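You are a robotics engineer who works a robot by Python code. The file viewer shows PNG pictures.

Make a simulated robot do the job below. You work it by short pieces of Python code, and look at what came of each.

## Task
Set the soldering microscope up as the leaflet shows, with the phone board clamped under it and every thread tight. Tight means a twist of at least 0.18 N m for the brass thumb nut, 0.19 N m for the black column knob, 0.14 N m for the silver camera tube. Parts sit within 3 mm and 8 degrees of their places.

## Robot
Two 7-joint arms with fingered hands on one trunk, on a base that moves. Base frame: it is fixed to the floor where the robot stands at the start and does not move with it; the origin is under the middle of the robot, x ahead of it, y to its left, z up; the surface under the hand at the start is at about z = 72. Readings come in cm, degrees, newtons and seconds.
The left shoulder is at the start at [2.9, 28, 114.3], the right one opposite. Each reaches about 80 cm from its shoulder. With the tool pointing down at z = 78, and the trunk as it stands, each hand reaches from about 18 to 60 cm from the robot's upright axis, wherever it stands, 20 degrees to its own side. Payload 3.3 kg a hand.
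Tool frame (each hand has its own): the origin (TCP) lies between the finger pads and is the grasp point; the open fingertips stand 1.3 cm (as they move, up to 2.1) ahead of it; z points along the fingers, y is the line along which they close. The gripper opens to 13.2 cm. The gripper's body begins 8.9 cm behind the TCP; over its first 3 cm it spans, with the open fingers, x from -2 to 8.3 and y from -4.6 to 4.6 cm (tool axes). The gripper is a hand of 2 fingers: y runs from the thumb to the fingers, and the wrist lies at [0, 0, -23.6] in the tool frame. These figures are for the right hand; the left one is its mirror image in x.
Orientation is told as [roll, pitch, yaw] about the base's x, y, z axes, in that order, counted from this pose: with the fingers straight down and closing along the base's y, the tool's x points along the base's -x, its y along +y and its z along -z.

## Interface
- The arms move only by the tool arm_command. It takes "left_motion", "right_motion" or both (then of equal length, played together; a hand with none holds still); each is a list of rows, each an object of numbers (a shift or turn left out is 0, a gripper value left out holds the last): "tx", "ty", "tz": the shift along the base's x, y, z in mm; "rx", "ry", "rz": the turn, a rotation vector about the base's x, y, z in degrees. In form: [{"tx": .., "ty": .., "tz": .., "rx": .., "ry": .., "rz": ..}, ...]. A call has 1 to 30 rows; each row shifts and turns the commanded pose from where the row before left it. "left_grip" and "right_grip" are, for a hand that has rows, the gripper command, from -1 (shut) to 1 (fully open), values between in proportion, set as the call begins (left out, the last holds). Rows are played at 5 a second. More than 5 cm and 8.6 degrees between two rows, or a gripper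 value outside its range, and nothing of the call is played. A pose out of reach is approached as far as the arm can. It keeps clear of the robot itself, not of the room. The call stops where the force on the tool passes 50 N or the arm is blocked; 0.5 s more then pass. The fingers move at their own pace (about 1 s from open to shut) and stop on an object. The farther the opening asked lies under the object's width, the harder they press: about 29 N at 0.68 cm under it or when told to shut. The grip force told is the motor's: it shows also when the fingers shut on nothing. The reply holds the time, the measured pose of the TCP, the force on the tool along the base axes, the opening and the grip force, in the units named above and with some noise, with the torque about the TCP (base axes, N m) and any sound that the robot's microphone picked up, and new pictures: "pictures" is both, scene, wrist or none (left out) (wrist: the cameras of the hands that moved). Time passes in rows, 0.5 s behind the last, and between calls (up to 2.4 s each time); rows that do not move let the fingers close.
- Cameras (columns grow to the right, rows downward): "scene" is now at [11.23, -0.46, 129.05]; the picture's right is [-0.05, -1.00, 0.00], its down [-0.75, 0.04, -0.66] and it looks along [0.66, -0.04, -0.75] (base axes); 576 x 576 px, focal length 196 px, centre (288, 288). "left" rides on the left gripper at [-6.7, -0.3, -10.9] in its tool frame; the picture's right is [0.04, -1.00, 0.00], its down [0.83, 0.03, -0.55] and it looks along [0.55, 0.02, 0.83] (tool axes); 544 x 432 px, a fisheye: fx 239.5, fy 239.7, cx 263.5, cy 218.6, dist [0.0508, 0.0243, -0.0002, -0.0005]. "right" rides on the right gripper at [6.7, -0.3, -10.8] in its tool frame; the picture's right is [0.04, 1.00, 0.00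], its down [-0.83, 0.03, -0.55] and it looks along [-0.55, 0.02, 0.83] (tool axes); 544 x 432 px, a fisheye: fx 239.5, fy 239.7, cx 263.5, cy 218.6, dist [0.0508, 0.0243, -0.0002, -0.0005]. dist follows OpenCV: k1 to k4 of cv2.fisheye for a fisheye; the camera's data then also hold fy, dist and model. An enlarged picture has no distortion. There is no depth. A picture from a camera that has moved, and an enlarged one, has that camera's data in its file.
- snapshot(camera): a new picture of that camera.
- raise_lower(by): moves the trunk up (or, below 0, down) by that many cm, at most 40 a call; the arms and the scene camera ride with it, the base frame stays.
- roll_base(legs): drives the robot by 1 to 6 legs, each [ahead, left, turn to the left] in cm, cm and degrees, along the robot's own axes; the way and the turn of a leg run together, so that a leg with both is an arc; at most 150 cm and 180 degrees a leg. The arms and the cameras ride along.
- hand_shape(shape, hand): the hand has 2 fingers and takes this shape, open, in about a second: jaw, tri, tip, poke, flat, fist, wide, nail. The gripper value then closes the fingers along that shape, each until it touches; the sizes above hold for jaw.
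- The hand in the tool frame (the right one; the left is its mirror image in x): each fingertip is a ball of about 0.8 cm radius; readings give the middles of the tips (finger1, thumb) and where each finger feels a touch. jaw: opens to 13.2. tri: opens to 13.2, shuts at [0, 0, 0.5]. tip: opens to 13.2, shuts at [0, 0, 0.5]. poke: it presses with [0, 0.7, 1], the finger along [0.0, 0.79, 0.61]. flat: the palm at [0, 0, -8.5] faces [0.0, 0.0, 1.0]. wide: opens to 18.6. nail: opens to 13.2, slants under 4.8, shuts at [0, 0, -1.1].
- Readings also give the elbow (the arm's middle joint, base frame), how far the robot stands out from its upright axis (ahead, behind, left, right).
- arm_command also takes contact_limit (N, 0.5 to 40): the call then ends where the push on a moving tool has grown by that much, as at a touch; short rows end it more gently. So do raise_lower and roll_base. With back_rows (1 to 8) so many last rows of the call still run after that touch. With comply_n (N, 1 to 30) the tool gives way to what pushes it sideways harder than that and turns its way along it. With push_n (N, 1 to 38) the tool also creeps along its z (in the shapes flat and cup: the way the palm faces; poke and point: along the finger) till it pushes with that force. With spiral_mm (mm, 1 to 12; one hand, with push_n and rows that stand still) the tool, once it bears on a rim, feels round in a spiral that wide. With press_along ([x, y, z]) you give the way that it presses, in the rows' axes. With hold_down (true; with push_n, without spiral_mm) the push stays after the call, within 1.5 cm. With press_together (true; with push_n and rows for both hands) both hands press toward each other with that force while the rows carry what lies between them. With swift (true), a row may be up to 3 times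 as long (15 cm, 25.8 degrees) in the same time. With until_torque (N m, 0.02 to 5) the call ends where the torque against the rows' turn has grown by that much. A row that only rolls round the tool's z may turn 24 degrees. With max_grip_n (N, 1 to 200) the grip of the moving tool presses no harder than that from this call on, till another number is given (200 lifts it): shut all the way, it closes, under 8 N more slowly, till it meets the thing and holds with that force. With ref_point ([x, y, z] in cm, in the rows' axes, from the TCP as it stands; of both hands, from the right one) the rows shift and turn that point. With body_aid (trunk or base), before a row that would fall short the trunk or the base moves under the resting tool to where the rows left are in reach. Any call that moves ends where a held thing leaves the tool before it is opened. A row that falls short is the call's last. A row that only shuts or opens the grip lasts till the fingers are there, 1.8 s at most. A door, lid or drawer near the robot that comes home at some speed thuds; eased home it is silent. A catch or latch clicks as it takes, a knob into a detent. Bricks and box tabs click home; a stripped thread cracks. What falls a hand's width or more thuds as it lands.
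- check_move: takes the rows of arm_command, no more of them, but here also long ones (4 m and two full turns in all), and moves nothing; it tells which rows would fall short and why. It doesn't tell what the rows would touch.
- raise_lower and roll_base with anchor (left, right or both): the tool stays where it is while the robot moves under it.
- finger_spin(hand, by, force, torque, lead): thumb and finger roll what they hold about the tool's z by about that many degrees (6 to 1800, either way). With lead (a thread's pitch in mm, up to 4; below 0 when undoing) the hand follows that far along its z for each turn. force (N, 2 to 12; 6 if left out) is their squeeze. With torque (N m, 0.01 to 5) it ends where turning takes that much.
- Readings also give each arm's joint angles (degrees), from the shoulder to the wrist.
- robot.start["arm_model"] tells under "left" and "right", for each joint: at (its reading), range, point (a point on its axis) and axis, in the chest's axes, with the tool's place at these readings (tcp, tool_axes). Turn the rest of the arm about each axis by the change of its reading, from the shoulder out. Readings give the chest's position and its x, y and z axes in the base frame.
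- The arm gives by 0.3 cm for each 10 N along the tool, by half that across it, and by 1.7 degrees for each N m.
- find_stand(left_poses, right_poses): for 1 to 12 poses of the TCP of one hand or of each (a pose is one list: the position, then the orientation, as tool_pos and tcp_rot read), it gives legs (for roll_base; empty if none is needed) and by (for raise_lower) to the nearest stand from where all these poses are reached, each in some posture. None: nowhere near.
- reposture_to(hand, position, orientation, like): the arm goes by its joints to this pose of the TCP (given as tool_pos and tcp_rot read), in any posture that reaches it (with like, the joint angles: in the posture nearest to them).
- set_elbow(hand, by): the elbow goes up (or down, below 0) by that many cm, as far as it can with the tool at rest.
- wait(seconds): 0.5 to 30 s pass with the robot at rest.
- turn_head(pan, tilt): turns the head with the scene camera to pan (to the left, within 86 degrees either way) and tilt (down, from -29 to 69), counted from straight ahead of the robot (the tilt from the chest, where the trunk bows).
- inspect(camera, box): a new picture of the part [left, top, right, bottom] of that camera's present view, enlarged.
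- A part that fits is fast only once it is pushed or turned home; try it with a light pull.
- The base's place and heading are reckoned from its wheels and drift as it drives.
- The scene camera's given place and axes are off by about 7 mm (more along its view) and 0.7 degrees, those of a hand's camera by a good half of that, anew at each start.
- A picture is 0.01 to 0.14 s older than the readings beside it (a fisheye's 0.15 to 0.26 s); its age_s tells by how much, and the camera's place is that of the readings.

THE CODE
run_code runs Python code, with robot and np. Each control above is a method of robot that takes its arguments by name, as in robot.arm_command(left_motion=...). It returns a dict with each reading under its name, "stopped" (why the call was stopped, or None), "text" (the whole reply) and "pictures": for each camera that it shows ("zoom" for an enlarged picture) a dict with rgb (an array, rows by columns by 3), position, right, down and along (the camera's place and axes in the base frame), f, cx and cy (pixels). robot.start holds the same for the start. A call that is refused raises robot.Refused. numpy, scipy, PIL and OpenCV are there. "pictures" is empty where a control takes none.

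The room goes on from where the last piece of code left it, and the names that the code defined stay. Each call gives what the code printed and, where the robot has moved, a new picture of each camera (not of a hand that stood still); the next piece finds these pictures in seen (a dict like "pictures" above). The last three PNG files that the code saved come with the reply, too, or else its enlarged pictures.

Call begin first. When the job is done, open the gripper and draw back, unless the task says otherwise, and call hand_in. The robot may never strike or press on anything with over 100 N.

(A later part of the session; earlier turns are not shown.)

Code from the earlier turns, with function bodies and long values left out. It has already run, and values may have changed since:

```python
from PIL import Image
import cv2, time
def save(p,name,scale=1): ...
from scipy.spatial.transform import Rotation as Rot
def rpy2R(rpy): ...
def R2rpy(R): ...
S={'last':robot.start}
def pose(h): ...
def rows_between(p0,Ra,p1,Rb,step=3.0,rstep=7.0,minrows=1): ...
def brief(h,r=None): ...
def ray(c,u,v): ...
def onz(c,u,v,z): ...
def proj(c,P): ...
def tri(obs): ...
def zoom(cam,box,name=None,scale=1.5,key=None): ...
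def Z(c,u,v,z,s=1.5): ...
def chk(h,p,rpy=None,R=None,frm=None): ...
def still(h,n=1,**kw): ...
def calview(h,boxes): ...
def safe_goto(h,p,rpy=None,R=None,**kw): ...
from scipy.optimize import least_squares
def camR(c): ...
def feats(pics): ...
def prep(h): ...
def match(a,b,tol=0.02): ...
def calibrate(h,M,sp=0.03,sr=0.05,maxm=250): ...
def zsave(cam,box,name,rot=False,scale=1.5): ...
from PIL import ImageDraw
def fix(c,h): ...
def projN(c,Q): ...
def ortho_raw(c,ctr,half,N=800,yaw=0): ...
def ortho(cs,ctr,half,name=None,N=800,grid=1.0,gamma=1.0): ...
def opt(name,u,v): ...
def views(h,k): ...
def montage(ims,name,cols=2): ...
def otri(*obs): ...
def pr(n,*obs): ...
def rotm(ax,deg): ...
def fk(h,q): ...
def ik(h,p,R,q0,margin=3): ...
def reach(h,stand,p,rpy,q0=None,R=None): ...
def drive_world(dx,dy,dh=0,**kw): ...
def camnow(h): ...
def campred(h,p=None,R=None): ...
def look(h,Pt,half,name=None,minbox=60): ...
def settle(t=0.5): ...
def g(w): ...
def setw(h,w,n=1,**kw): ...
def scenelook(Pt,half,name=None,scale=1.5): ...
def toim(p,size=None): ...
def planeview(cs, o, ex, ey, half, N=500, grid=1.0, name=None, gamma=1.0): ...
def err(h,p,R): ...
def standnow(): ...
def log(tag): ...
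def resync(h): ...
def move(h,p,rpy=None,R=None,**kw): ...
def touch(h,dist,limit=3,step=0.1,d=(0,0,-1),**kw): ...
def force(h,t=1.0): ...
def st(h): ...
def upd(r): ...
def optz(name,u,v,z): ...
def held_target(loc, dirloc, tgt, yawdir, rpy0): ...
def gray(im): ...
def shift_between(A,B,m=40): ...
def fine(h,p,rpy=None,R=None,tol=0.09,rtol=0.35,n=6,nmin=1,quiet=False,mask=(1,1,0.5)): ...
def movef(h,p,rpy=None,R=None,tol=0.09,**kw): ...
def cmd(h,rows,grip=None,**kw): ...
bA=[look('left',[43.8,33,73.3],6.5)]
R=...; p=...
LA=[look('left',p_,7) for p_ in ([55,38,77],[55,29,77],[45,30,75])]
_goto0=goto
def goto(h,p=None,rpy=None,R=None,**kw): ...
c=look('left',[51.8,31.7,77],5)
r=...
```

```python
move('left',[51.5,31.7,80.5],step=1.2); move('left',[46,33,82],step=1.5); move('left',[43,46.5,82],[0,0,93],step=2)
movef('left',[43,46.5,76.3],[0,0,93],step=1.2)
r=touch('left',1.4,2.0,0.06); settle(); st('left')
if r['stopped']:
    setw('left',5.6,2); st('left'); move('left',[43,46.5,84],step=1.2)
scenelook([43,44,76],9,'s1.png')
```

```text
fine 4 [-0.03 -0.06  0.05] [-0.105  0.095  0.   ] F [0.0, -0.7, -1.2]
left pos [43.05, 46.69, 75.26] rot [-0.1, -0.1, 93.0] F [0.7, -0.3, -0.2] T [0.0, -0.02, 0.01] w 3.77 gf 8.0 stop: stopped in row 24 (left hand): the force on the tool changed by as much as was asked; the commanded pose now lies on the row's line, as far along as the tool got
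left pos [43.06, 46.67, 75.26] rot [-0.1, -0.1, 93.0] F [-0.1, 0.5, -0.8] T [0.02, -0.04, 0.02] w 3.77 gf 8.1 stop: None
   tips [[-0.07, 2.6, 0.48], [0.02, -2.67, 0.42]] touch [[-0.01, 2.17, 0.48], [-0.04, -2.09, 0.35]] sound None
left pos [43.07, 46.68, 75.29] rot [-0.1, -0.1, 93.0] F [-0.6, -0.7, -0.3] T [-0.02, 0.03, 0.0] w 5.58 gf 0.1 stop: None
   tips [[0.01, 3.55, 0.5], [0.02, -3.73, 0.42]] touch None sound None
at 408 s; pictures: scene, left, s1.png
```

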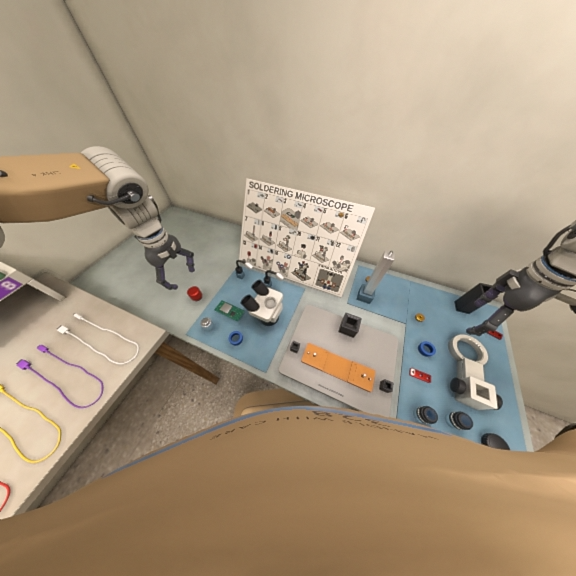

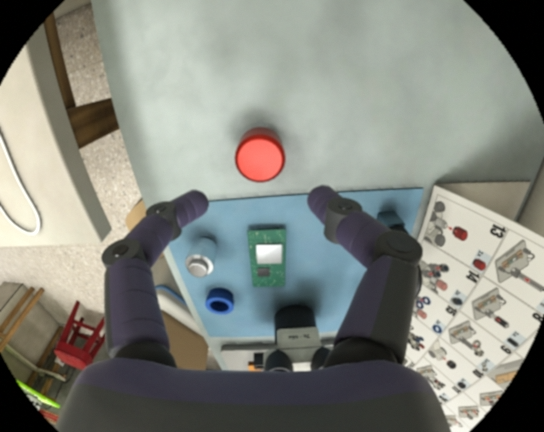

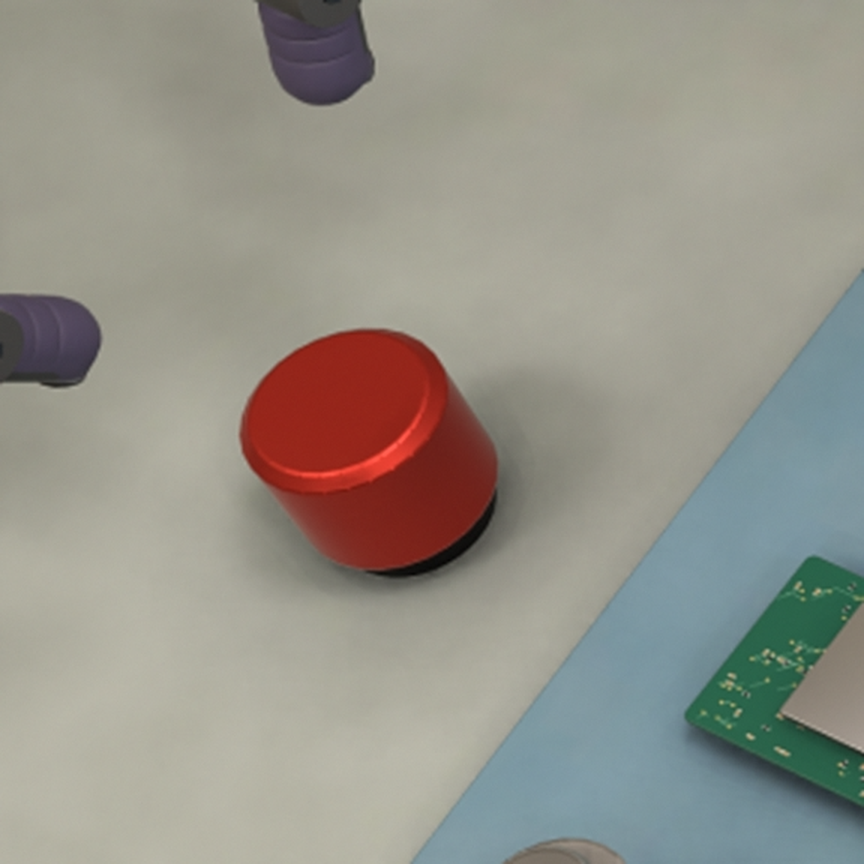

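```python
move('left',[44.1,32.1,85],[0,0,93.2],step=2)
upd(robot.hand_shape(shape='nail',hand='left')) if False else None
move('left',[44.1,36,88],[0,0,93.2],step=2)
upd(robot.hand_shape(shape='nail',hand='left')); setw('left',4.85,2)
movef('left',[44.15,32.1,79],[0,0,93.2],step=1.5); settle(); st('left')
bB=[look('left',[44,32.7,73.3],6.5),look('left',[37,34,76],4)]
ortho(bB[0],[44,32.7,73.24],6,'o2.png',N=900)
ortho(bB[1],[37,34,76.6],4,'o1.png',N=640)
scenelook([41,33,77],9,'s1.png')
```

```text
fine 1 [-0.02  0.   -0.08] [ 0.194  0.111 -0.   ] F [0.2, 0.2, -0.1]
left pos [44.16, 32.09, 79.07] rot [-0.1, 0.2, 93.2] F [-0.9, 0.5, -0.3] T [-0.02, 0.0, 0.03] w 4.9 gf 0.1 stop: None
   tips [[0.0, 3.15, -1.12], [0.03, -3.21, -1.12]] touch None sound None
at 418 s; pictures: scene, left, o2.png, o1.png, s1.png
```

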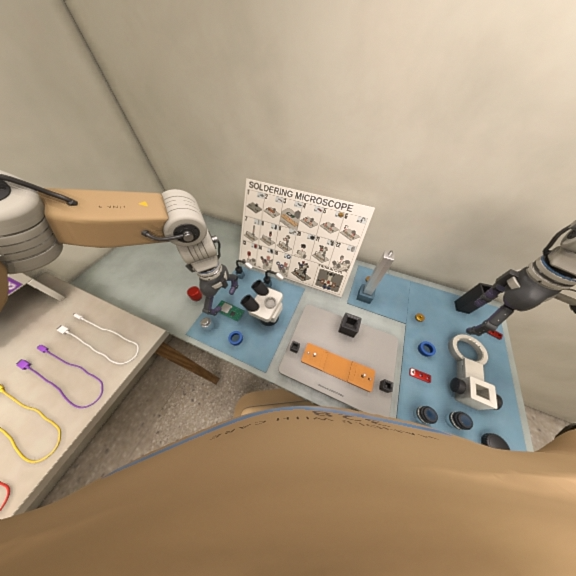

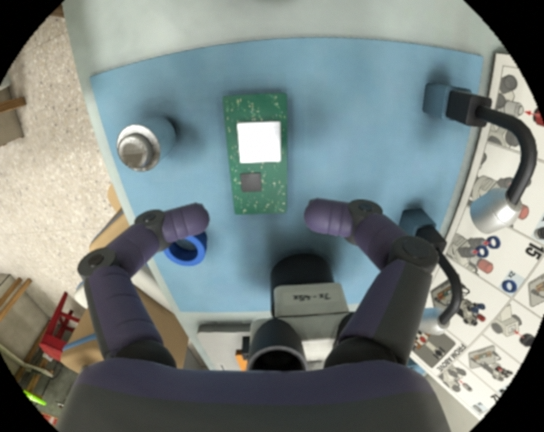

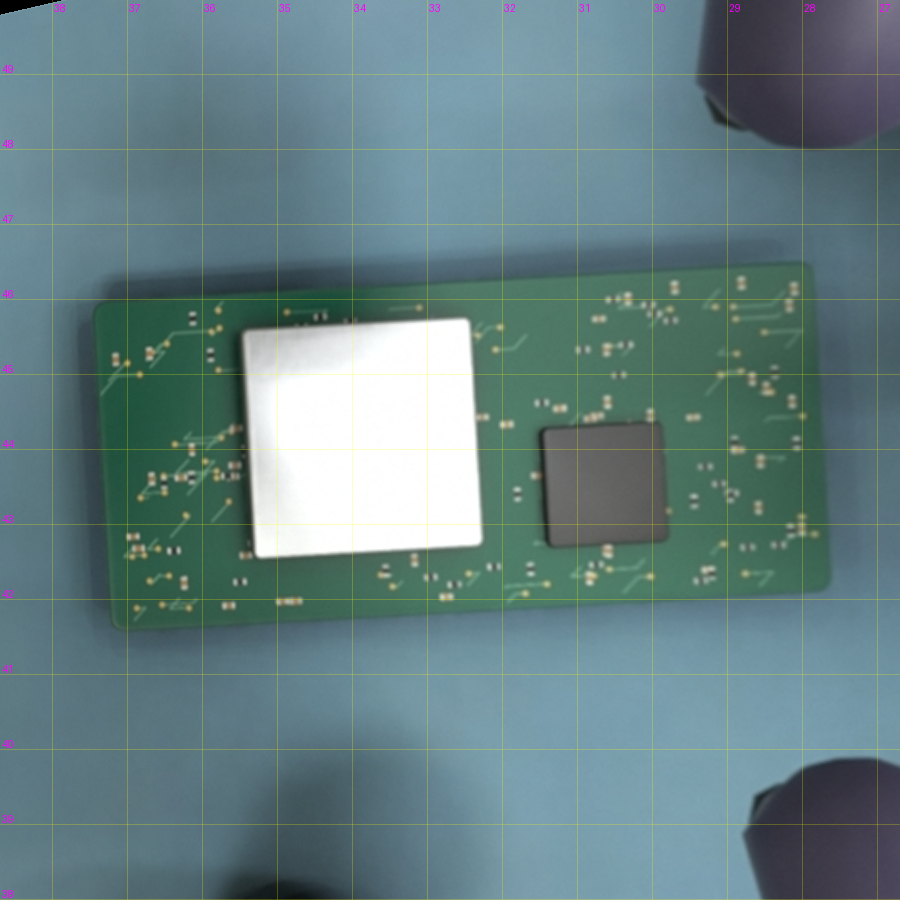

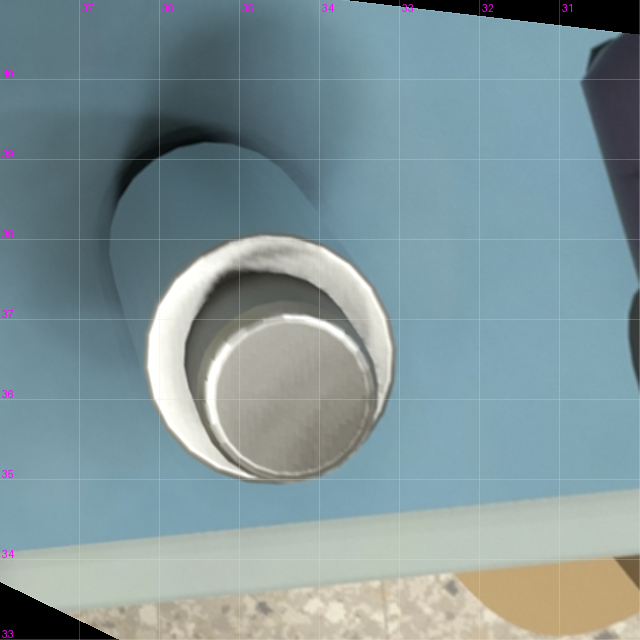

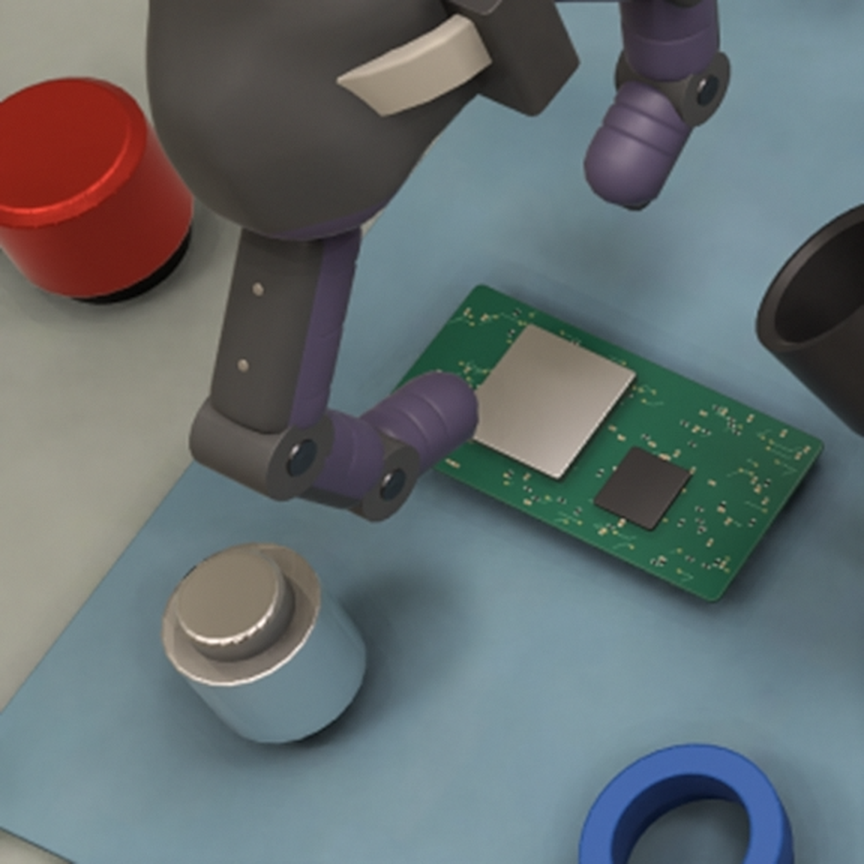

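```python
movef('left',[44.06,32.2,75.2],[0,0,93.1],step=0.6,contact_limit=2.5)
r=goto('left',[44.06,32.2,72.9],step=0.15,contact_limit=2.0); st('left')
if not r['stopped']:
    r=touch('left',1.2,2.0,0.05); settle(); st('left')
bB=[look('left',[44,32.7,73.3],6.5)]
ortho(bB[0],[44,32.7,73.24],6,'o2.png',N=900)
scenelook([43,32.5,74.5],8,'s1.png')
```

```text
fine 2 [ 0.   -0.04 -0.09] [ 0.194  0.111 -0.1  ] F [-0.4, 0.1, 0.5]
left pos [44.04, 32.15, 72.96] rot [-0.1, 0.2, 93.2] F [-0.3, 0.4, -0.2] T [0.01, -0.02, 0.02] w 4.9 gf 0.0 stop: None
left pos [44.04, 32.15, 72.96] rot [-0.1, 0.2, 93.2] F [-0.3, 0.4, -0.2] T [0.01, -0.02, 0.02] w 4.9 gf 0.0 stop: None
   tips [[0.0, 3.15, -1.12], [0.03, -3.21, -1.12]] touch None sound None
left pos [44.07, 32.1, 72.17] rot [-0.1, 0.2, 93.2] F [0.5, -0.4, 1.8] T [-0.01, 0.01, -0.02] w 4.89 gf 0.1 stop: stopped in row 19 (left hand): the force on the tool changed by as much as was asked; the commanded pose now lies on the row's line, as far along as the tool got
left pos [44.05, 32.11, 72.16] rot [0.0, 0.2, 93.2] F [0.9, -1.2, 2.5] T [-0.01, 0.04, 0.01] w 4.84 gf 0.0 stop: None
   tips [[0.0, 3.15, -1.12], [-0.07, -3.3, -1.12]] touch [[-0.04, 2.86, -0.16], [-0.27, -2.77, -0.22]] sound None
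at 429 s; pictures: scene, left, o2.png, s1.png
```

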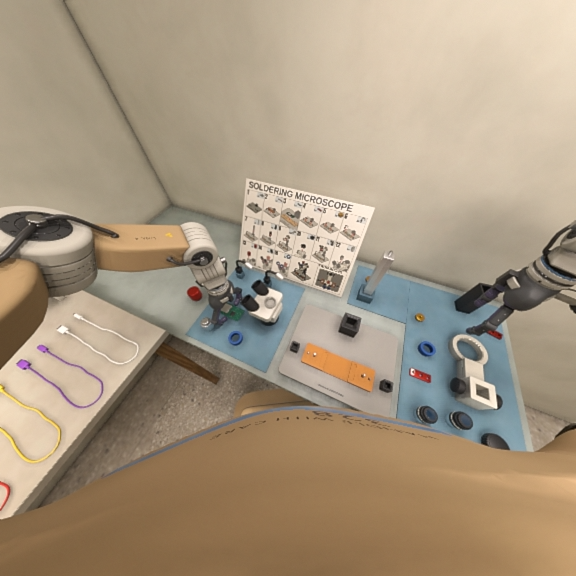

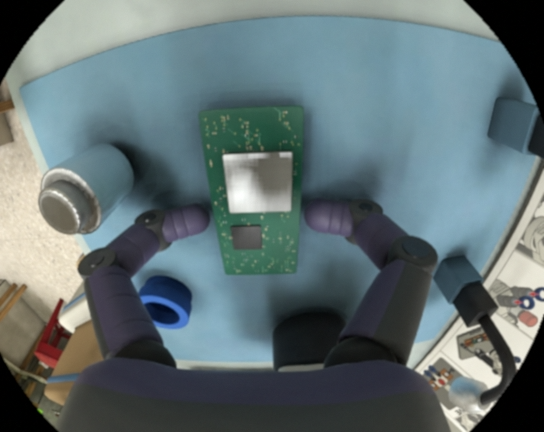

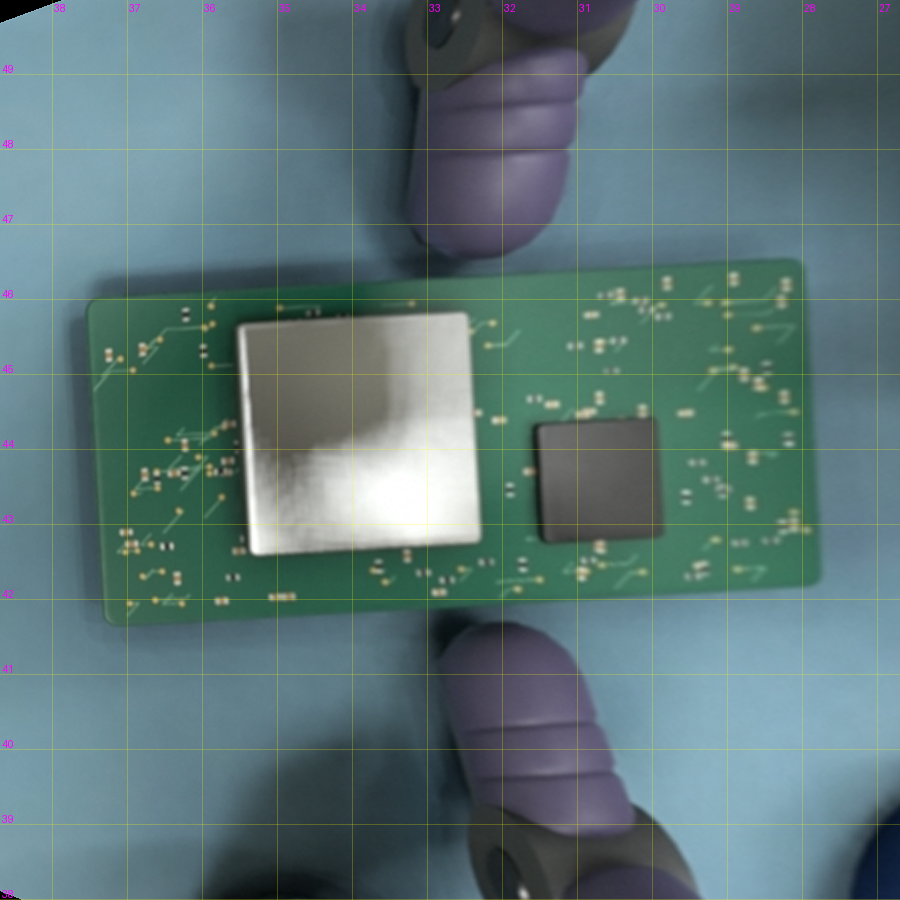

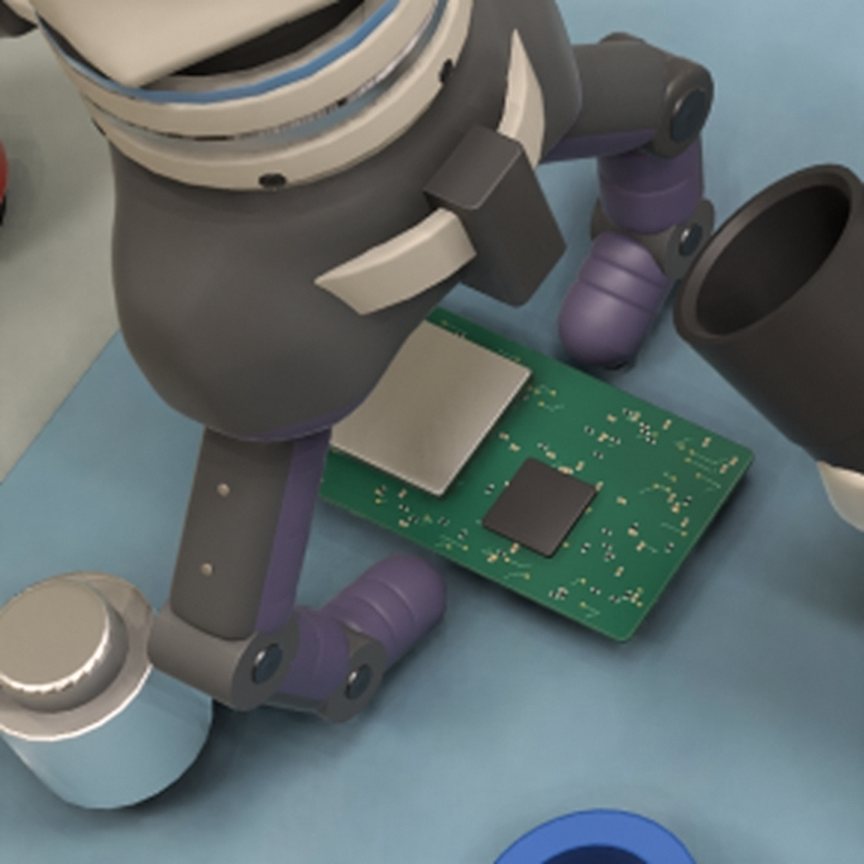

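```python
r=cmd('left',[dict(tx=0)]*6,grip=g(2.6),max_grip_n=5); st('left')
for i in range(7):
    r=cmd('left',[dict(tz=1.8)]); st('left')
    if r['stopped'] or r['left_gripper_width']<2.8: break
settle(2); st('left')
bB=[look('left',[44,32.7,73.6],6.5)]
ortho(bB[0],[44,32.7,pose('left')[0][2]+0.45],6,'o2.png',N=900)
scenelook([43,32.5,74.5],8,'s1.png')
```

```text
left pos [44.06, 32.18, 72.12] rot [-0.1, 0.2, 93.2] F [-0.7, 0.1, -0.2] T [-0.02, -0.01, -0.02] w 3.94 gf 4.7 stop: None
   tips [[0.01, 2.8, -1.15], [-0.02, -2.85, -1.15]] touch [[-0.02, 2.2, -1.17], [0.0, -2.22, -1.09]] sound None
left pos [44.06, 32.29, 72.31] rot [-0.1, 0.2, 93.2] F [-0.2, -0.6, 0.6] T [-0.05, -0.01, 0.03] w 3.96 gf 4.9 stop: None
   tips [[0.01, 2.8, -1.15], [-0.02, -2.85, -1.15]] touch [[-0.01, 2.18, -1.15], [0.0, -2.21, -1.08]] sound None
left pos [44.08, 32.12, 72.64] rot [-0.1, 0.2, 93.2] F [0.6, -0.7, 0.2] T [0.01, -0.01, -0.01] w 3.96 gf 4.5 stop: None
   tips [[0.01, 2.8, -1.15], [-0.02, -2.85, -1.15]] touch [[0.0, 2.18, -1.11], [0.05, -2.14, -1.08]] sound None
left pos [44.14, 31.99, 72.7] rot [-0.1, 0.2, 93.2] F [0.3, -0.2, -1.1] T [0.0, 0.02, -0.02] w 3.96 gf 4.9 stop: None
   tips [[0.01, 2.8, -1.15], [-0.02, -2.85, -1.15]] touch [[-0.1, 2.23, -1.15], [-0.02, -2.13, -1.02]] sound None
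left pos [44.08, 32.24, 72.99] rot [-0.1, 0.2, 93.2] F [0.0, 0.3, 0.1] T [-0.02, -0.02, 0.0] w 3.96 gf 4.7 stop: None
   tips [[0.01, 2.8, -1.15], [-0.02, -2.85, -1.15]] touch [[-0.04, 2.3, -1.1], [-0.04, -2.31, -1.11]] sound None
left pos [43.98, 32.21, 73.08] rot [-0.1, 0.2, 93.2] F [0.7, 0.0, 1.0] T [0.0, 0.01, 0.02] w 3.96 gf 5.7 stop: None
   tips [[0.01, 2.8, -1.15], [-0.02, -2.85, -1.15]] touch [[0.02, 2.17, -1.13], [-0.01, -2.2, -1.17]] sound None
left pos [44.18, 32.13, 73.37] rot [-0.1, 0.2, 93.2] F [0.7, 0.2, -0.2] T [-0.06, 0.01, 0.0] w 3.96 gf 4.3 stop: None
   tips [[0.01, 2.8, -1.15], [-0.02, -2.85, -1.15]] touch [[0.01, 2.22, -1.14], [0.04, -2.19, -1.07]] sound None
left pos [44.17, 32.07, 73.41] rot [-0.1, 0.2, 93.2] F [0.2, -0.1, 0.0] T [0.01, 0.03, 0.0] w 3.96 gf 4.8 stop: None
   tips [[0.01, 2.8, -1.15], [-0.02, -2.85, -1.15]] touch [[0.03, 2.17, -1.12], [-0.02, -2.17, -1.15]] sound None
left pos [44.17, 32.07, 73.41] rot [-0.1, 0.2, 93.2] F [0.7, 0.0, -1.3] T [0.02, 0.0, 0.0] w 3.96 gf 4.5 stop: None
   tips [[0.01, 2.8, -1.15], [-0.02, -2.85, -1.15]] touch [[-0.01, 2.23, -1.08], [0.01, -2.15, -1.09]] sound None
at 436 s; pictures: scene, left, o2.png, s1.png
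```

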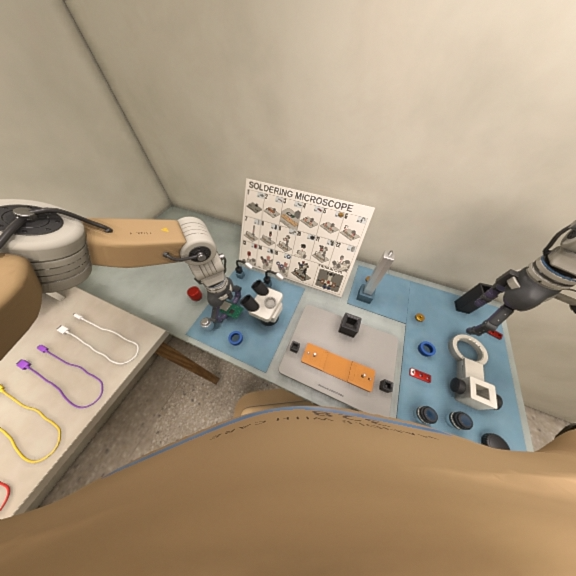

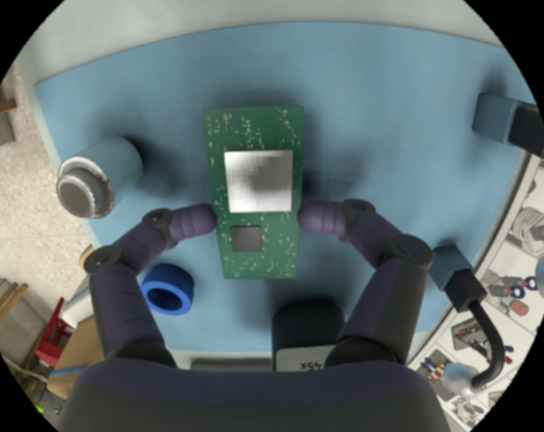

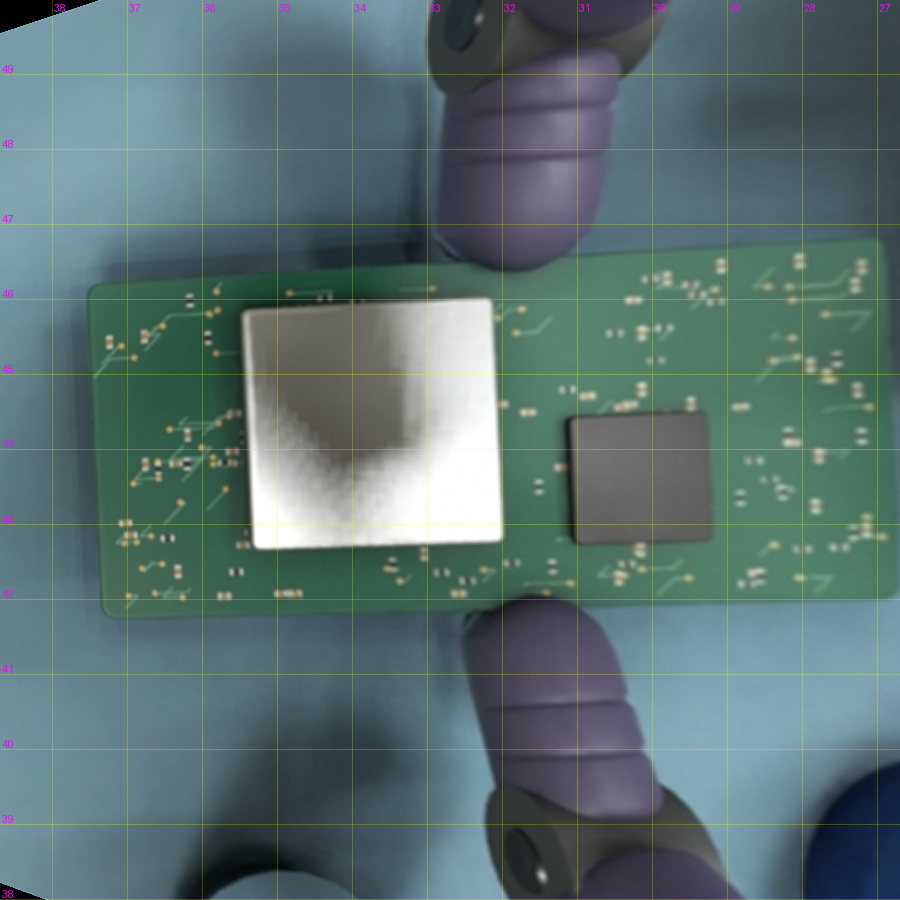

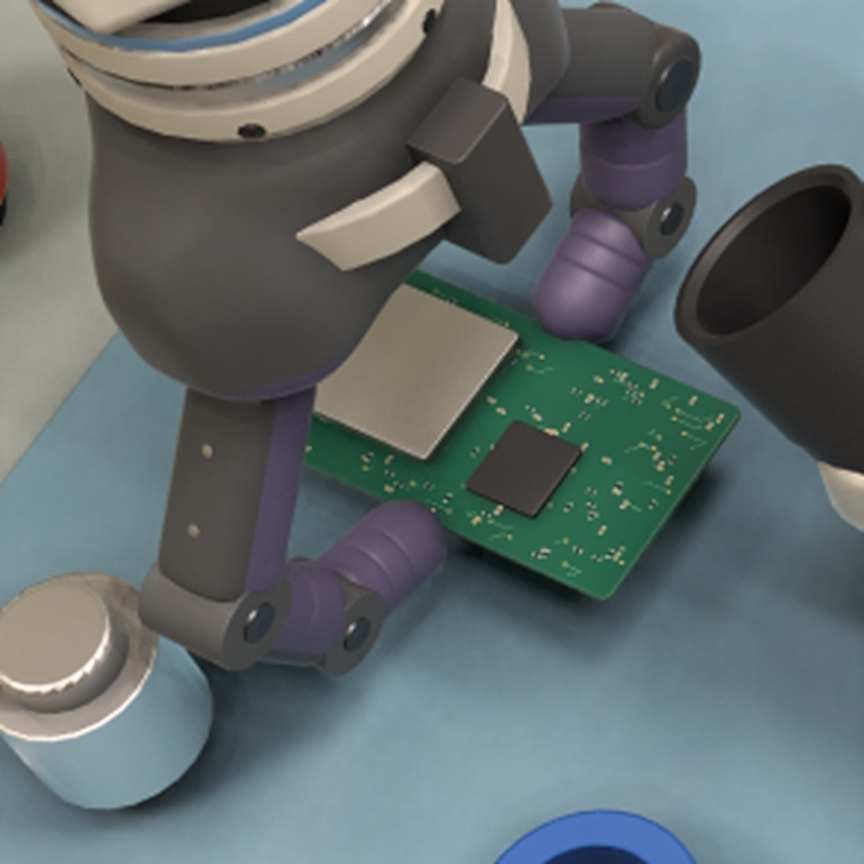

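```python
# board template from a level view (on its rest), used for pose fitting by features
def board_template(c,ctr,z,yaw):
    im,ok=ortho_raw(c,[ctr[0],ctr[1],z],5.5,N=880,yaw=yaw); G=cv2.cvtColor(im,cv2.COLOR_RGB2GRAY)
    m=np.zeros_like(G); m[440-165:440+165,440-372:440+372]=255
    m[440-150:440+125,440-245:440+30]=0; m[440-30:440+120,440+75:440+225]=0
    return G,m
TB=None
def fitboard(c,p0,R0b,show=None):
    # photometric: match small patches between template and the view warped by the present pose guess
    G,m=TB; pts=cv2.goodFeaturesToTrack(G,150,0.05,10,mask=m)[:,0]
    loc=np.c_[-(pts[:,1]-439.5)/80,-(pts[:,0]-439.5)/80,np.zeros(len(pts))]
    p,R=np.array(p0,float),R0b.copy()
    for it in range(4):
        s=(np.arange(880)-439.5)/80; a,b=np.meshgrid(-s,-s); Q=p+b[...,None]*R[:,0]+a[...,None]*R[:,1]
        uv=projN(c,Q).astype(np.float32); W=cv2.cvtColor(cv2.remap(np.asarray(c['rgb']).astype(np.uint8),uv[...,0],uv[...,1],cv2.INTER_CUBIC),cv2.COLOR_RGB2GRAY)
        L=[];U=[]; sr=45 if it==0 else 12; hw=18
        for (x,y),l in zip(pts.astype(int),loc):
            if min(x,y)<hw+sr or max(x,y)>879-hw-sr: continue
            r=cv2.matchTemplate(W[y-hw-sr:y+hw+sr+1,x-hw-sr:x+hw+sr+1],G[y-hw:y+hw+1,x-hw:x+hw+1],cv2.TM_CCOEFF_NORMED); _,mx,_,(i,j)=cv2.minMaxLoc(r)
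            if mx<0.75 or not(0<i<2*sr and 0<j<2*sr): continue
            f=lambda a,b,c_: 0.5*(a-c_)/(a-2*b+c_)
            xx=x+i-sr+f(*r[j,i-1:i+2]); yy=y+j-sr+f(*r[j-1:j+2,i])
            L.append([-(y-439.5)/80,-(x-439.5)/80,0]); U.append(projN(c,p-(yy-439.5)/80*R[:,0]-(xx-439.5)/80*R[:,1]))
        L=np.array(L);U=np.array(U)
        def res(x): return (projN(c,p+x[:3]+L@(Rot.from_rotvec(x[3:]).as_matrix()@R).T)-U).ravel()
        o=least_squares(res,np.zeros(6),loss='cauchy',f_scale=1.0); p=p+o.x[:3]; R=Rot.from_rotvec(o.x[3:]).as_matrix()@R
    print('board',p,'rpy',Rot.from_matrix(R).as_euler('xyz',degrees=True),'n',len(L),'res',np.median(abs(o.fun)).round(2))
    return p,R
TB=board_template(LA[2],[0,0],0,0) if False else None
cT=bA[0]   # level view from the shield pinch
pB0=pose('left')
print(np.array(cT['position']))
```

```text
[38.694 34.154 85.869]
at 436 s; pictures: none, as the robot has not moved
```

```python
def seg(a,b,n=12,t0=0.08,t1=0.92):
    a=np.array(a,float);b=np.array(b,float); t=np.linspace(t0,t1,n)[:,None]
    return a+(b-a)*t, np.tile((b-a)/np.linalg.norm(b-a),(n,1))
def rect(cx,cy,z,wx,wy,n=12,t=0.1,sides='NSEW'):
    P4=dict(N=([cx+wx/2,cy-wy/2,z],[cx+wx/2,cy+wy/2,z]),S=([cx-wx/2,cy-wy/2,z],[cx-wx/2,cy+wy/2,z]),W=([cx-wx/2,cy+wy/2,z],[cx+wx/2,cy+wy/2,z]),E=([cx-wx/2,cy-wy/2,z],[cx+wx/2,cy-wy/2,z]))
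    return cat(*[seg(*P4[s],n,t,1-t) for s in sides])
def circ(cx,cy,z,r,n=36,a0=0,a1=360):
    a=np.radians(np.linspace(a0,a1,n,endpoint=(a1-a0<360)))
    return np.c_[cx+r*np.cos(a),cy+r*np.sin(a),np.full(n,z)],np.c_[-np.sin(a),np.cos(a),np.zeros(n)]
def cat(*ms): return np.concatenate([m[0] for m in ms]),np.concatenate([m[1] for m in ms])
def keep(m,f): k=f(m[0]); return m[0][k],m[1][k]
def efit(cs,model,p,R=None,dof='xyzabc',search=(0.3,0.15,0.07),name=None,quiet=False,gam=0.6,scalefit=False):
    if isinstance(cs,dict): cs=[cs]
    p=np.array(p,float); R=np.eye(3) if R is None else R.copy(); X,Tn=model; sc=1.0
    idx=['xyzabcs'.index(k) for k in dof]
    ims=[cv2.GaussianBlur((np.asarray(c['rgb']).astype(np.float32)/255)**gam,(0,0),1.0) for c in cs]
    for sr in search:
        obs=[]
        for c,im in zip(cs,ims):
            W=p+sc*X@R.T; uv=projN(c,W); t=projN(c,W+0.01*Tn@R.T)-uv; t/=np.linalg.norm(t,axis=1)[:,None]+1e-12; nr=np.c_[-t[:,1],t[:,0]]
            ppc=c['f']/np.median((W-c['position'])@c['along']); m=int(max(3,sr*ppc)); s=np.arange(-m-1,m+2)
            H_,W_=im.shape[:2]; ok=(uv[:,0]>m)&(uv[:,0]<W_-m)&(uv[:,1]>m)&(uv[:,1]<H_-m)
            if ok.sum()==0: continue
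            prof=0
            for k in (-2,0,2):
                q=(uv[:,None]+s[None,:,None]*nr[:,None]+k*t[:,None]).astype(np.float32)
                prof=prof+cv2.remap(im,q[...,0],q[...,1],cv2.INTER_LINEAR)
            gr=np.linalg.norm(prof[:,2:]-prof[:,:-2],axis=2)/3
            gw=gr*np.exp(-0.5*(s[1:-1]/(1.0*m))**2); j=gw.argmax(1); jj=np.clip(j,1,gr.shape[1]-2); ii=np.arange(len(j))
            a,b,c_=gr[ii,jj-1],gr[ii,jj],gr[ii,jj+1]; off=s[1:-1][jj]+np.clip(0.5*(a-c_)/np.minimum(a-2*b+c_,-1e-9),-1,1)
            ok&=(j==jj)&(b>0.008)
            obs.append((c,X[ok],uv[ok]+off[ok,None]*nr[ok],nr[ok],ppc))
        def full(x): v=np.zeros(7); v[idx]=x; return v
        def res(x):
            v=full(x); Rr=Rot.from_rotvec(v[3:6]).as_matrix()@R
            return np.concatenate([np.sum((projN(c,p+v[:3]+(sc+v[6])*Xo@Rr.T)-U)*nr,1)/ppc for c,Xo,U,nr,ppc in obs])
        o=least_squares(res,np.zeros(len(idx)),loss='cauchy',f_scale=sr/5); v=full(o.x); p=p+v[:3]; R=Rot.from_rotvec(v[3:6]).as_matrix()@R; sc+=v[6]
    e=abs(o.fun)
    if not quiet: print('fit',p,'rpy',Rot.from_matrix(R).as_euler('xyz',degrees=True).round(2),'sc %.3f'%sc,'inl %d/%d'%((e<0.025).sum(),len(X)*len(cs)),'med %.3f'%np.median(e))
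    out=[]
    for c in cs:
        im=Image.fromarray((255*(np.asarray(c['rgb'])/255)**0.8).astype(np.uint8)).resize((816,816),Image.LANCZOS); d=ImageDraw.Draw(im); k=816/c['rgb'].shape[1]
        for u,v_ in (projN(c,p+sc*X@R.T)+0.5)*k-0.5: d.ellipse([u-1.5,v_-1.5,u+1.5,v_+1.5],fill=(255,0,255))
        out.append(im)
    FIT['ims']=out; FIT['sc']=sc
    if name: montage(out,name,min(2,len(out)))
    return p,R
FIT={}
Rz=lambda a: rotm([0,0,1],a)
BL,BW=9.55,4.34
mB=keep(rect(0,0,0,BW,BL,n=24,t=0.05),lambda X:(abs(X[:,1]+0.45)>1.3))
def toolrel(h,p,R):
    pt,Rt=pose(h); return Rt.T@(p-pt),Rt.T@R
pb,Rb=efit(bB[0],mB,[44.17,32.55,74.5],Rz(3)@rotm([1,0,0],-5),name='f1.png'); print(toolrel('left',pb,Rb)[0])
settle(6); c=look('left',[44,32.7,74.5],6.5)
pb,Rb=efit(c,mB,pb,Rb); print(toolrel('left',pb,Rb)[0])
```

```text
fit [44.202 32.716 74.583] rpy [-3.85  0.23  2.55] sc 1.000 inl 72/82 med 0.005
[-0.639 -0.07  -1.175]
fit [44.198 32.713 74.563] rpy [-4.06  0.14  2.61] sc 1.000 inl 71/82 med 0.004
[-0.636 -0.065 -1.155]
at 442 s; pictures: scene, f1.png
```

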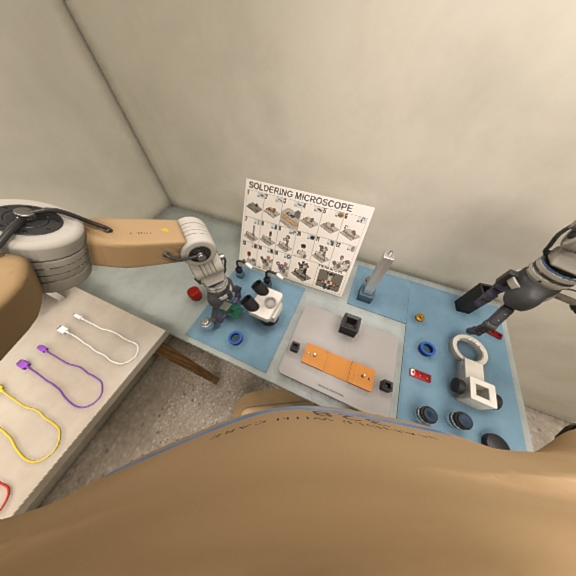

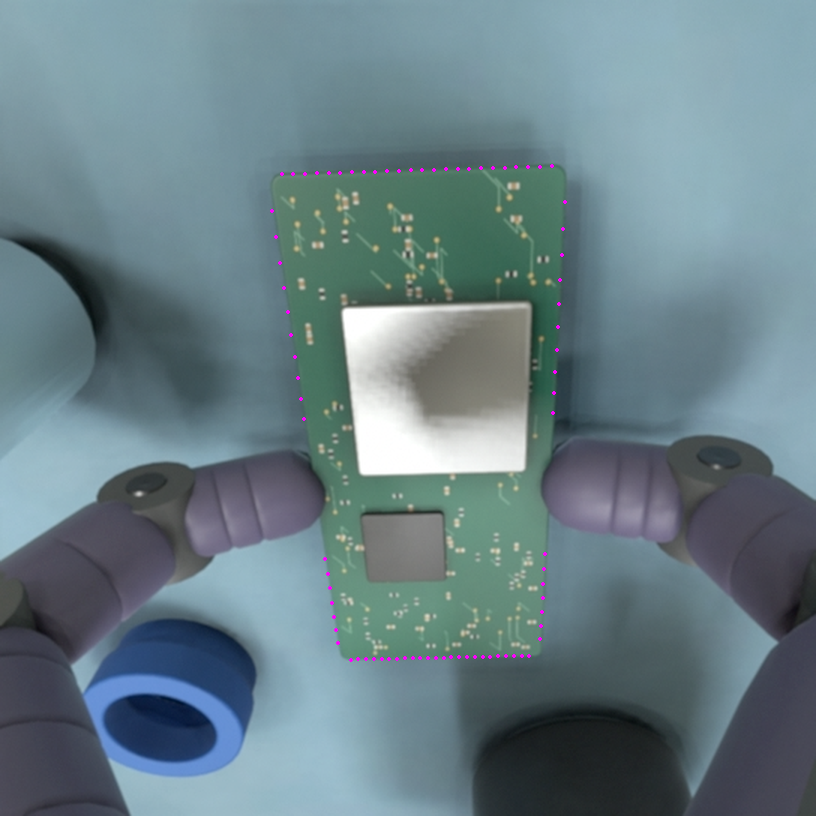

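```python
for p_ in ([44.1,32.2,89.5],[44.6,-5.6,89.5],[44.6,-5.6,74.5]): print(chk('left',p_,[0,0,95.5])[:150])
move('left',[44.15,32.2,89.5],step=1.2); st('left')
move('left',[44.6,-5.7,89.5],[0,0,95.9],step=1.5); st('left')
movef('left',[44.6,-5.8,77.5],[0,0,95.9],step=1.2); settle(); st('left')
c=look('left',[44.6,-5.2,77],9,'l1.png')
p,R=pose('left'); pb,Rb=efit(c,mB,p+R@np.array([-0.636,-0.065,-1.15]),Rz(5.4)@rotm([1,0,0],-4.5)); print(toolrel('left',pb,Rb)[0])
cs=[look('left',[44.6-0.097*(y+5.2),y,75],4) for y in (2,-12)]
ortho([c],[44.6,-5.2,74.9],11,'o1.png',N=1100)
```

```text
every row is in reach
left fingertips at the last pose, as now bent (base frame): [[41.2, 32.0, 90.7], [46.9, 32.6, 90.7]]
left hand would fall short: row 3, 4, 5 (row 3: the arm would meet the robot's body; short by 1.0 cm and 0.0 degrees; no clear posture reaches the las
left hand would fall short: row 3, 4 (row 3: the arm would meet the robot's body; short by 8.0 cm and 0.0 degrees; no clear posture reaches the last p
STOPPED: stopped in row 6 (left hand): the held thing left the tool; the commanded pose is now the measured one
left pos [44.05, 32.12, 78.4] rot [0.0, 0.2, 93.2] F [-0.2, -0.1, 0.2] T [-0.03, 0.0, -0.01] w 2.76 gf 5.3 stop: stopped in row 6 (left hand): the held thing left the tool; the commanded pose is now the measured one
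Traceback (most recent call last):
  File "code68", line 3, in <module>
    move('left',[44.15,32.2,89.5],step=1.2); st('left')
    ~~~~^^^^^^^^^^^^^^^^^^^^^^^^^^^^^^^^^^^
  File "code31", line 42, in move
    if r['stopped']: brief(h); raise RuntimeError('stopped: '+str(r['stopped']))
                               ^^^^^^^^^^^^^^^^^^^^^^^^^^^^^^^^^^^^^^^^^^^^^^^^^
RuntimeError: stopped: stopped in row 6 (left hand): the held thing left the tool; the commanded pose is now the measured one
at 444 s; pictures: scene, left
```

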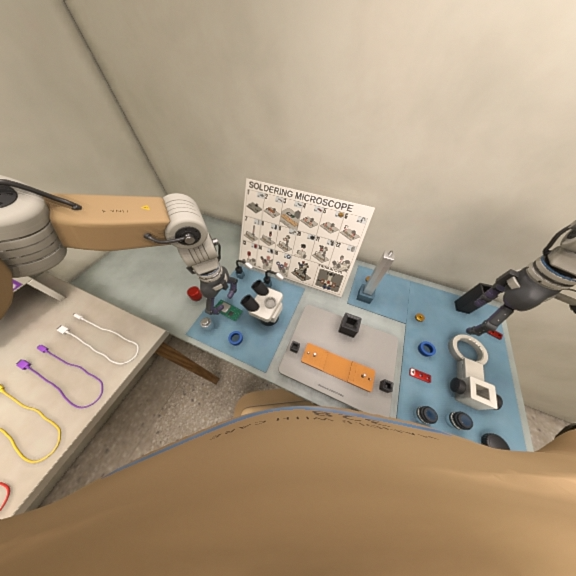

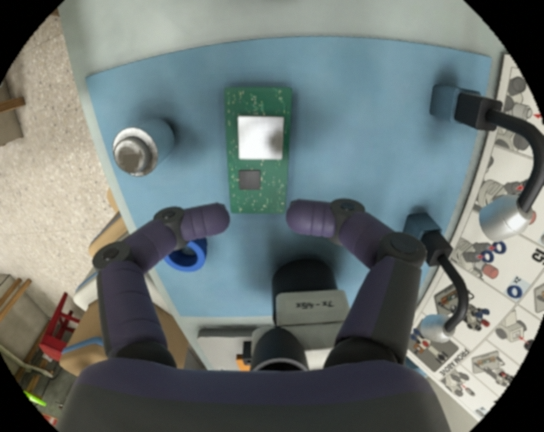

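```python
settle(); c=look('left',[44,32.7,73.3],6.5)
mB0=rect(0,0,0,BW,BL,n=24,t=0.05)
pb,Rb=efit(c,mB0,[44.1,32.9,73.24],Rz(2),search=(0.6,0.3,0.15,0.07),name='f1.png')
L=[[44.1,32.7,72.5,0,0,93],[44.1,32.7,90,0,0,93],[44.6,-5.3,74.3,0,0,95.5],[44.6,-5.3,90,0,0,95.5]]
print(robot.find_stand(left_poses=L)['text'])
for stn in ((10,-3,0,120),(12,0,-10,120),(15,0,-10,120),(15,5,-20,120),(18,5,-20,120)):
    print(stn)
    for k,p_ in dict(pcb=[44.1,32.7,72.5],pcbUp=[44.1,32.7,90],tray=[44.6,-5.3,74.3],trayUp=[44.6,-5.3,90],lamp1=[58.2,38.5,76],lamp1Up=[58.2,38.5,88],sockR=[45.8,-17.8,78],sockL=[43.4,7.4,78],head=[48.6,20,82],headUp=[44.6,-5.2,108]).items(): print('   ',k,*reach('left',stn,p_,[0,0,95]))
```

```text
fit [43.756 33.439 72.278] rpy [-22.25   5.24   1.97] sc 1.000 inl 50/96 med 0.017
legs: [[0.0, 0.0, -30.0]]
by: -10.0
(10, -3, 0, 120)
    pcb [  78.   48. -117.   97.  -56.  -11.  -38.] 0.0
    pcbUp [ 112.   54. -121.  117.  -73.    6.  -24.] 0.0
    tray [  71.  -20. -103.   50.  -74.  -10.  -14.] 0.03
    trayUp [ 97. -16. -99.  73. -81.  10.   5.] 0.0
    lamp1 [  89.   27. -144.   52.  -42.   29.  -46.] 0.01
    lamp1Up [ 108.   31. -144.   66.  -54.   31.  -47.] 0.0
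    sockR [ 62. -20. -78.  51. -74. -31. -25.] 6.47
    sockL [  97.   -1. -131.   99.  -48.    1.   12.] 0.0
    head [  97.   26. -121.  100.  -62.    2.  -13.] 0.0
    headUp [ 137.  -17. -113.   75.  -63.   53.   11.] 0.0
(12, 0, -10, 120)
    pcb [  90.   55. -141.  114.  -41.  -19.  -24.] 0.0
    pcbUp [ 122.   67. -129.  137.  -75.    2.   -9.] 0.0
    tray [  81.  -16. -120.   71.  -61.    1.   14.] 0.0
    trayUp [ 112.  -13. -117.   92.  -58.   20.   31.] 0.0
    lamp1 [  91.   51. -131.   80.  -51.    7.  -44.] 0.0
    lamp1Up [ 103.   59. -115.   89.  -77.    7.  -46.] 0.0
    sockR [ 64. -20. -79.  49. -77. -29. -15.] 4.85
    sockL [  95.    5. -128.  110.  -53.   -7.   26.] 0.0
    head [  89.   39. -109.  116.  -73.   -9.    1.] 0.0
    headUp [129. -10. -98.  82. -81.  40.  17.] 0.0
(15, 0, -10, 120)
    pcb [  74.   63. -120.  119.  -52.  -26.  -26.] 0.0
    pcbUp [ 133.   65. -144.  141.  -68.    2.   -7.] 0.87
    tray [  80.  -16. -119.   77.  -62.   -3.   20.] 0.0
    trayUp [ 97. -11. -97.  93. -81.   7.  29.] 0.0
    lamp1 [  99.   52. -144.   90.  -43.    5.  -37.] 0.0
    lamp1Up [ 121.   58. -142.  102.  -63.   11.  -36.] 0.0
    sockR [ 62. -20. -78.  54. -80. -32. -10.] 4.81
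    sockL [  80.   11. -109.  113.  -75.  -17.   27.] 0.0
    head [  95.   37. -119.  124.  -66.  -11.    9.] 0.0
    headUp [129.  -9. -93.  89. -81.  39.  25.] 0.0
(15, 5, -20, 120)
    pcb [  74.   65. -129.  128.  -47.  -36.  -13.] 0.0
    pcbUp [ 132.   70. -144.  141.  -70.    7.   -0.] 4.09
    tray [  88.  -19. -131.   79.  -50.    5.   36.] 0.0
    trayUp [ 102.  -10. -103.   93.  -75.   11.   38.] 0.0
    lamp1 [ 100.   66. -143.  104.  -47.   -6.  -30.] 0.0
    lamp1Up [ 109.   77. -116.  115.  -81.    0.  -28.] 0.0
    sockR [ 64. -20. -79.  48. -78. -29.  -5.] 4.5
    sockL [  79.   10. -108.  114.  -76.  -18.   39.] 0.0
    head [  88.   40. -110.  132.  -75.  -15.   25.] 0.0
    headUp [129.  -8. -95.  87. -81.  39.  32.] 0.0
(18, 5, -20, 120)
    pcb [  66.   66. -123.  132.  -49.  -42.  -12.] 0.0
    pcbUp [ 130.   72. -144.  141.  -71.    9.   -2.] 5.91
    tray [  72.  -14. -107.   76.  -74.  -14.   26.] 0.0
    trayUp [ 97. -12. -97.  96. -81.   7.  43.] 0.0
    lamp1 [  84.   74. -119.  111.  -57.  -13.  -32.] 0.0
    lamp1Up [ 123.   79. -133.  124.  -79.   -0.  -23.] 0.0
    sockR [ 68. -20. -90.  56. -75. -21.   6.] 4.64
    sockL [  91.   -0. -124.  120.  -59.  -15.   51.] 0.0
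    head [  87.   37. -112.  138.  -76.  -18.   34.] 0.0
    headUp [129.  -9. -90.  92. -81.  38.  39.] 0.0
at 444 s; pictures: scene, f1.png
```

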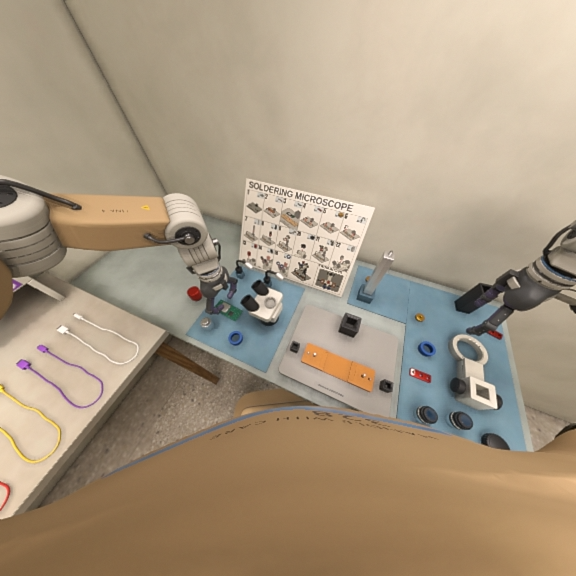

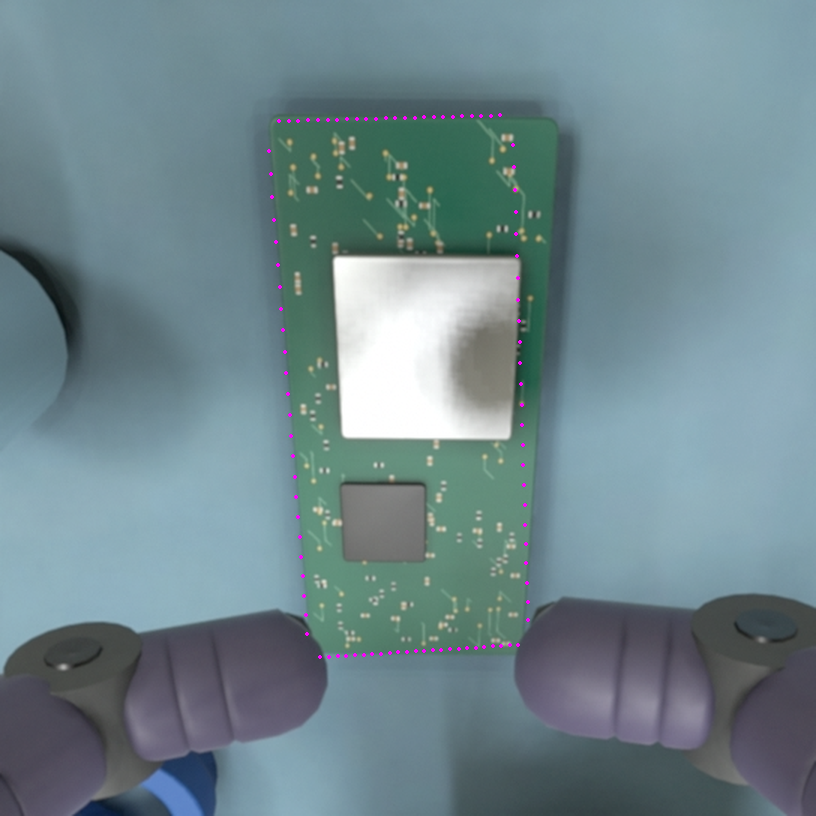

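```python
resync('left'); move('left',[42,33,93],[0,0,110],step=2,grip=g(4.85))
move('right',[64,-28,92],[0,0,80])
r=drive_world(-5.4,3.9,-42); resync('left'); resync('right'); brief('left'); brief('right')
upd(robot.turn_head(pan=15,tilt=55))
for p_ in ([44.1,32.2,89.5],[44.1,32.7,72.5],[44.6,-5.6,89.5],[44.6,-5.6,74.5]): print(chk('left',p_,[0,0,95.5])[:200])
```

```text
NOT REACHABLE [64, -28, 92] None right hand would fall short: row 1 (row 1: joint 3, 5 at its end (1 is at the shoulder); short by 2.2 cm and 0.0 degrees; another posture of the arm reaches the last pose; with body_aid the robot looks for a place from which the rows are in reach)
right fingertips at the last pose, as now bent (base frame): [[59.4, -27.1, 91.5], [68.5, -28.7, 91.7]]
Traceback (most recent call last):
  File "code70", line 3, in <module>
    move('right',[64,-28,92],[0,0,80])
    ~~~~^^^^^^^^^^^^^^^^^^^^^^^^^^^^^^
  File "code31", line 41, in move
    if r is None: raise RuntimeError('unreachable')
                  ^^^^^^^^^^^^^^^^^^^^^^^^^^^^^^^^^
RuntimeError: unreachable
at 446 s; pictures: scene, left
```

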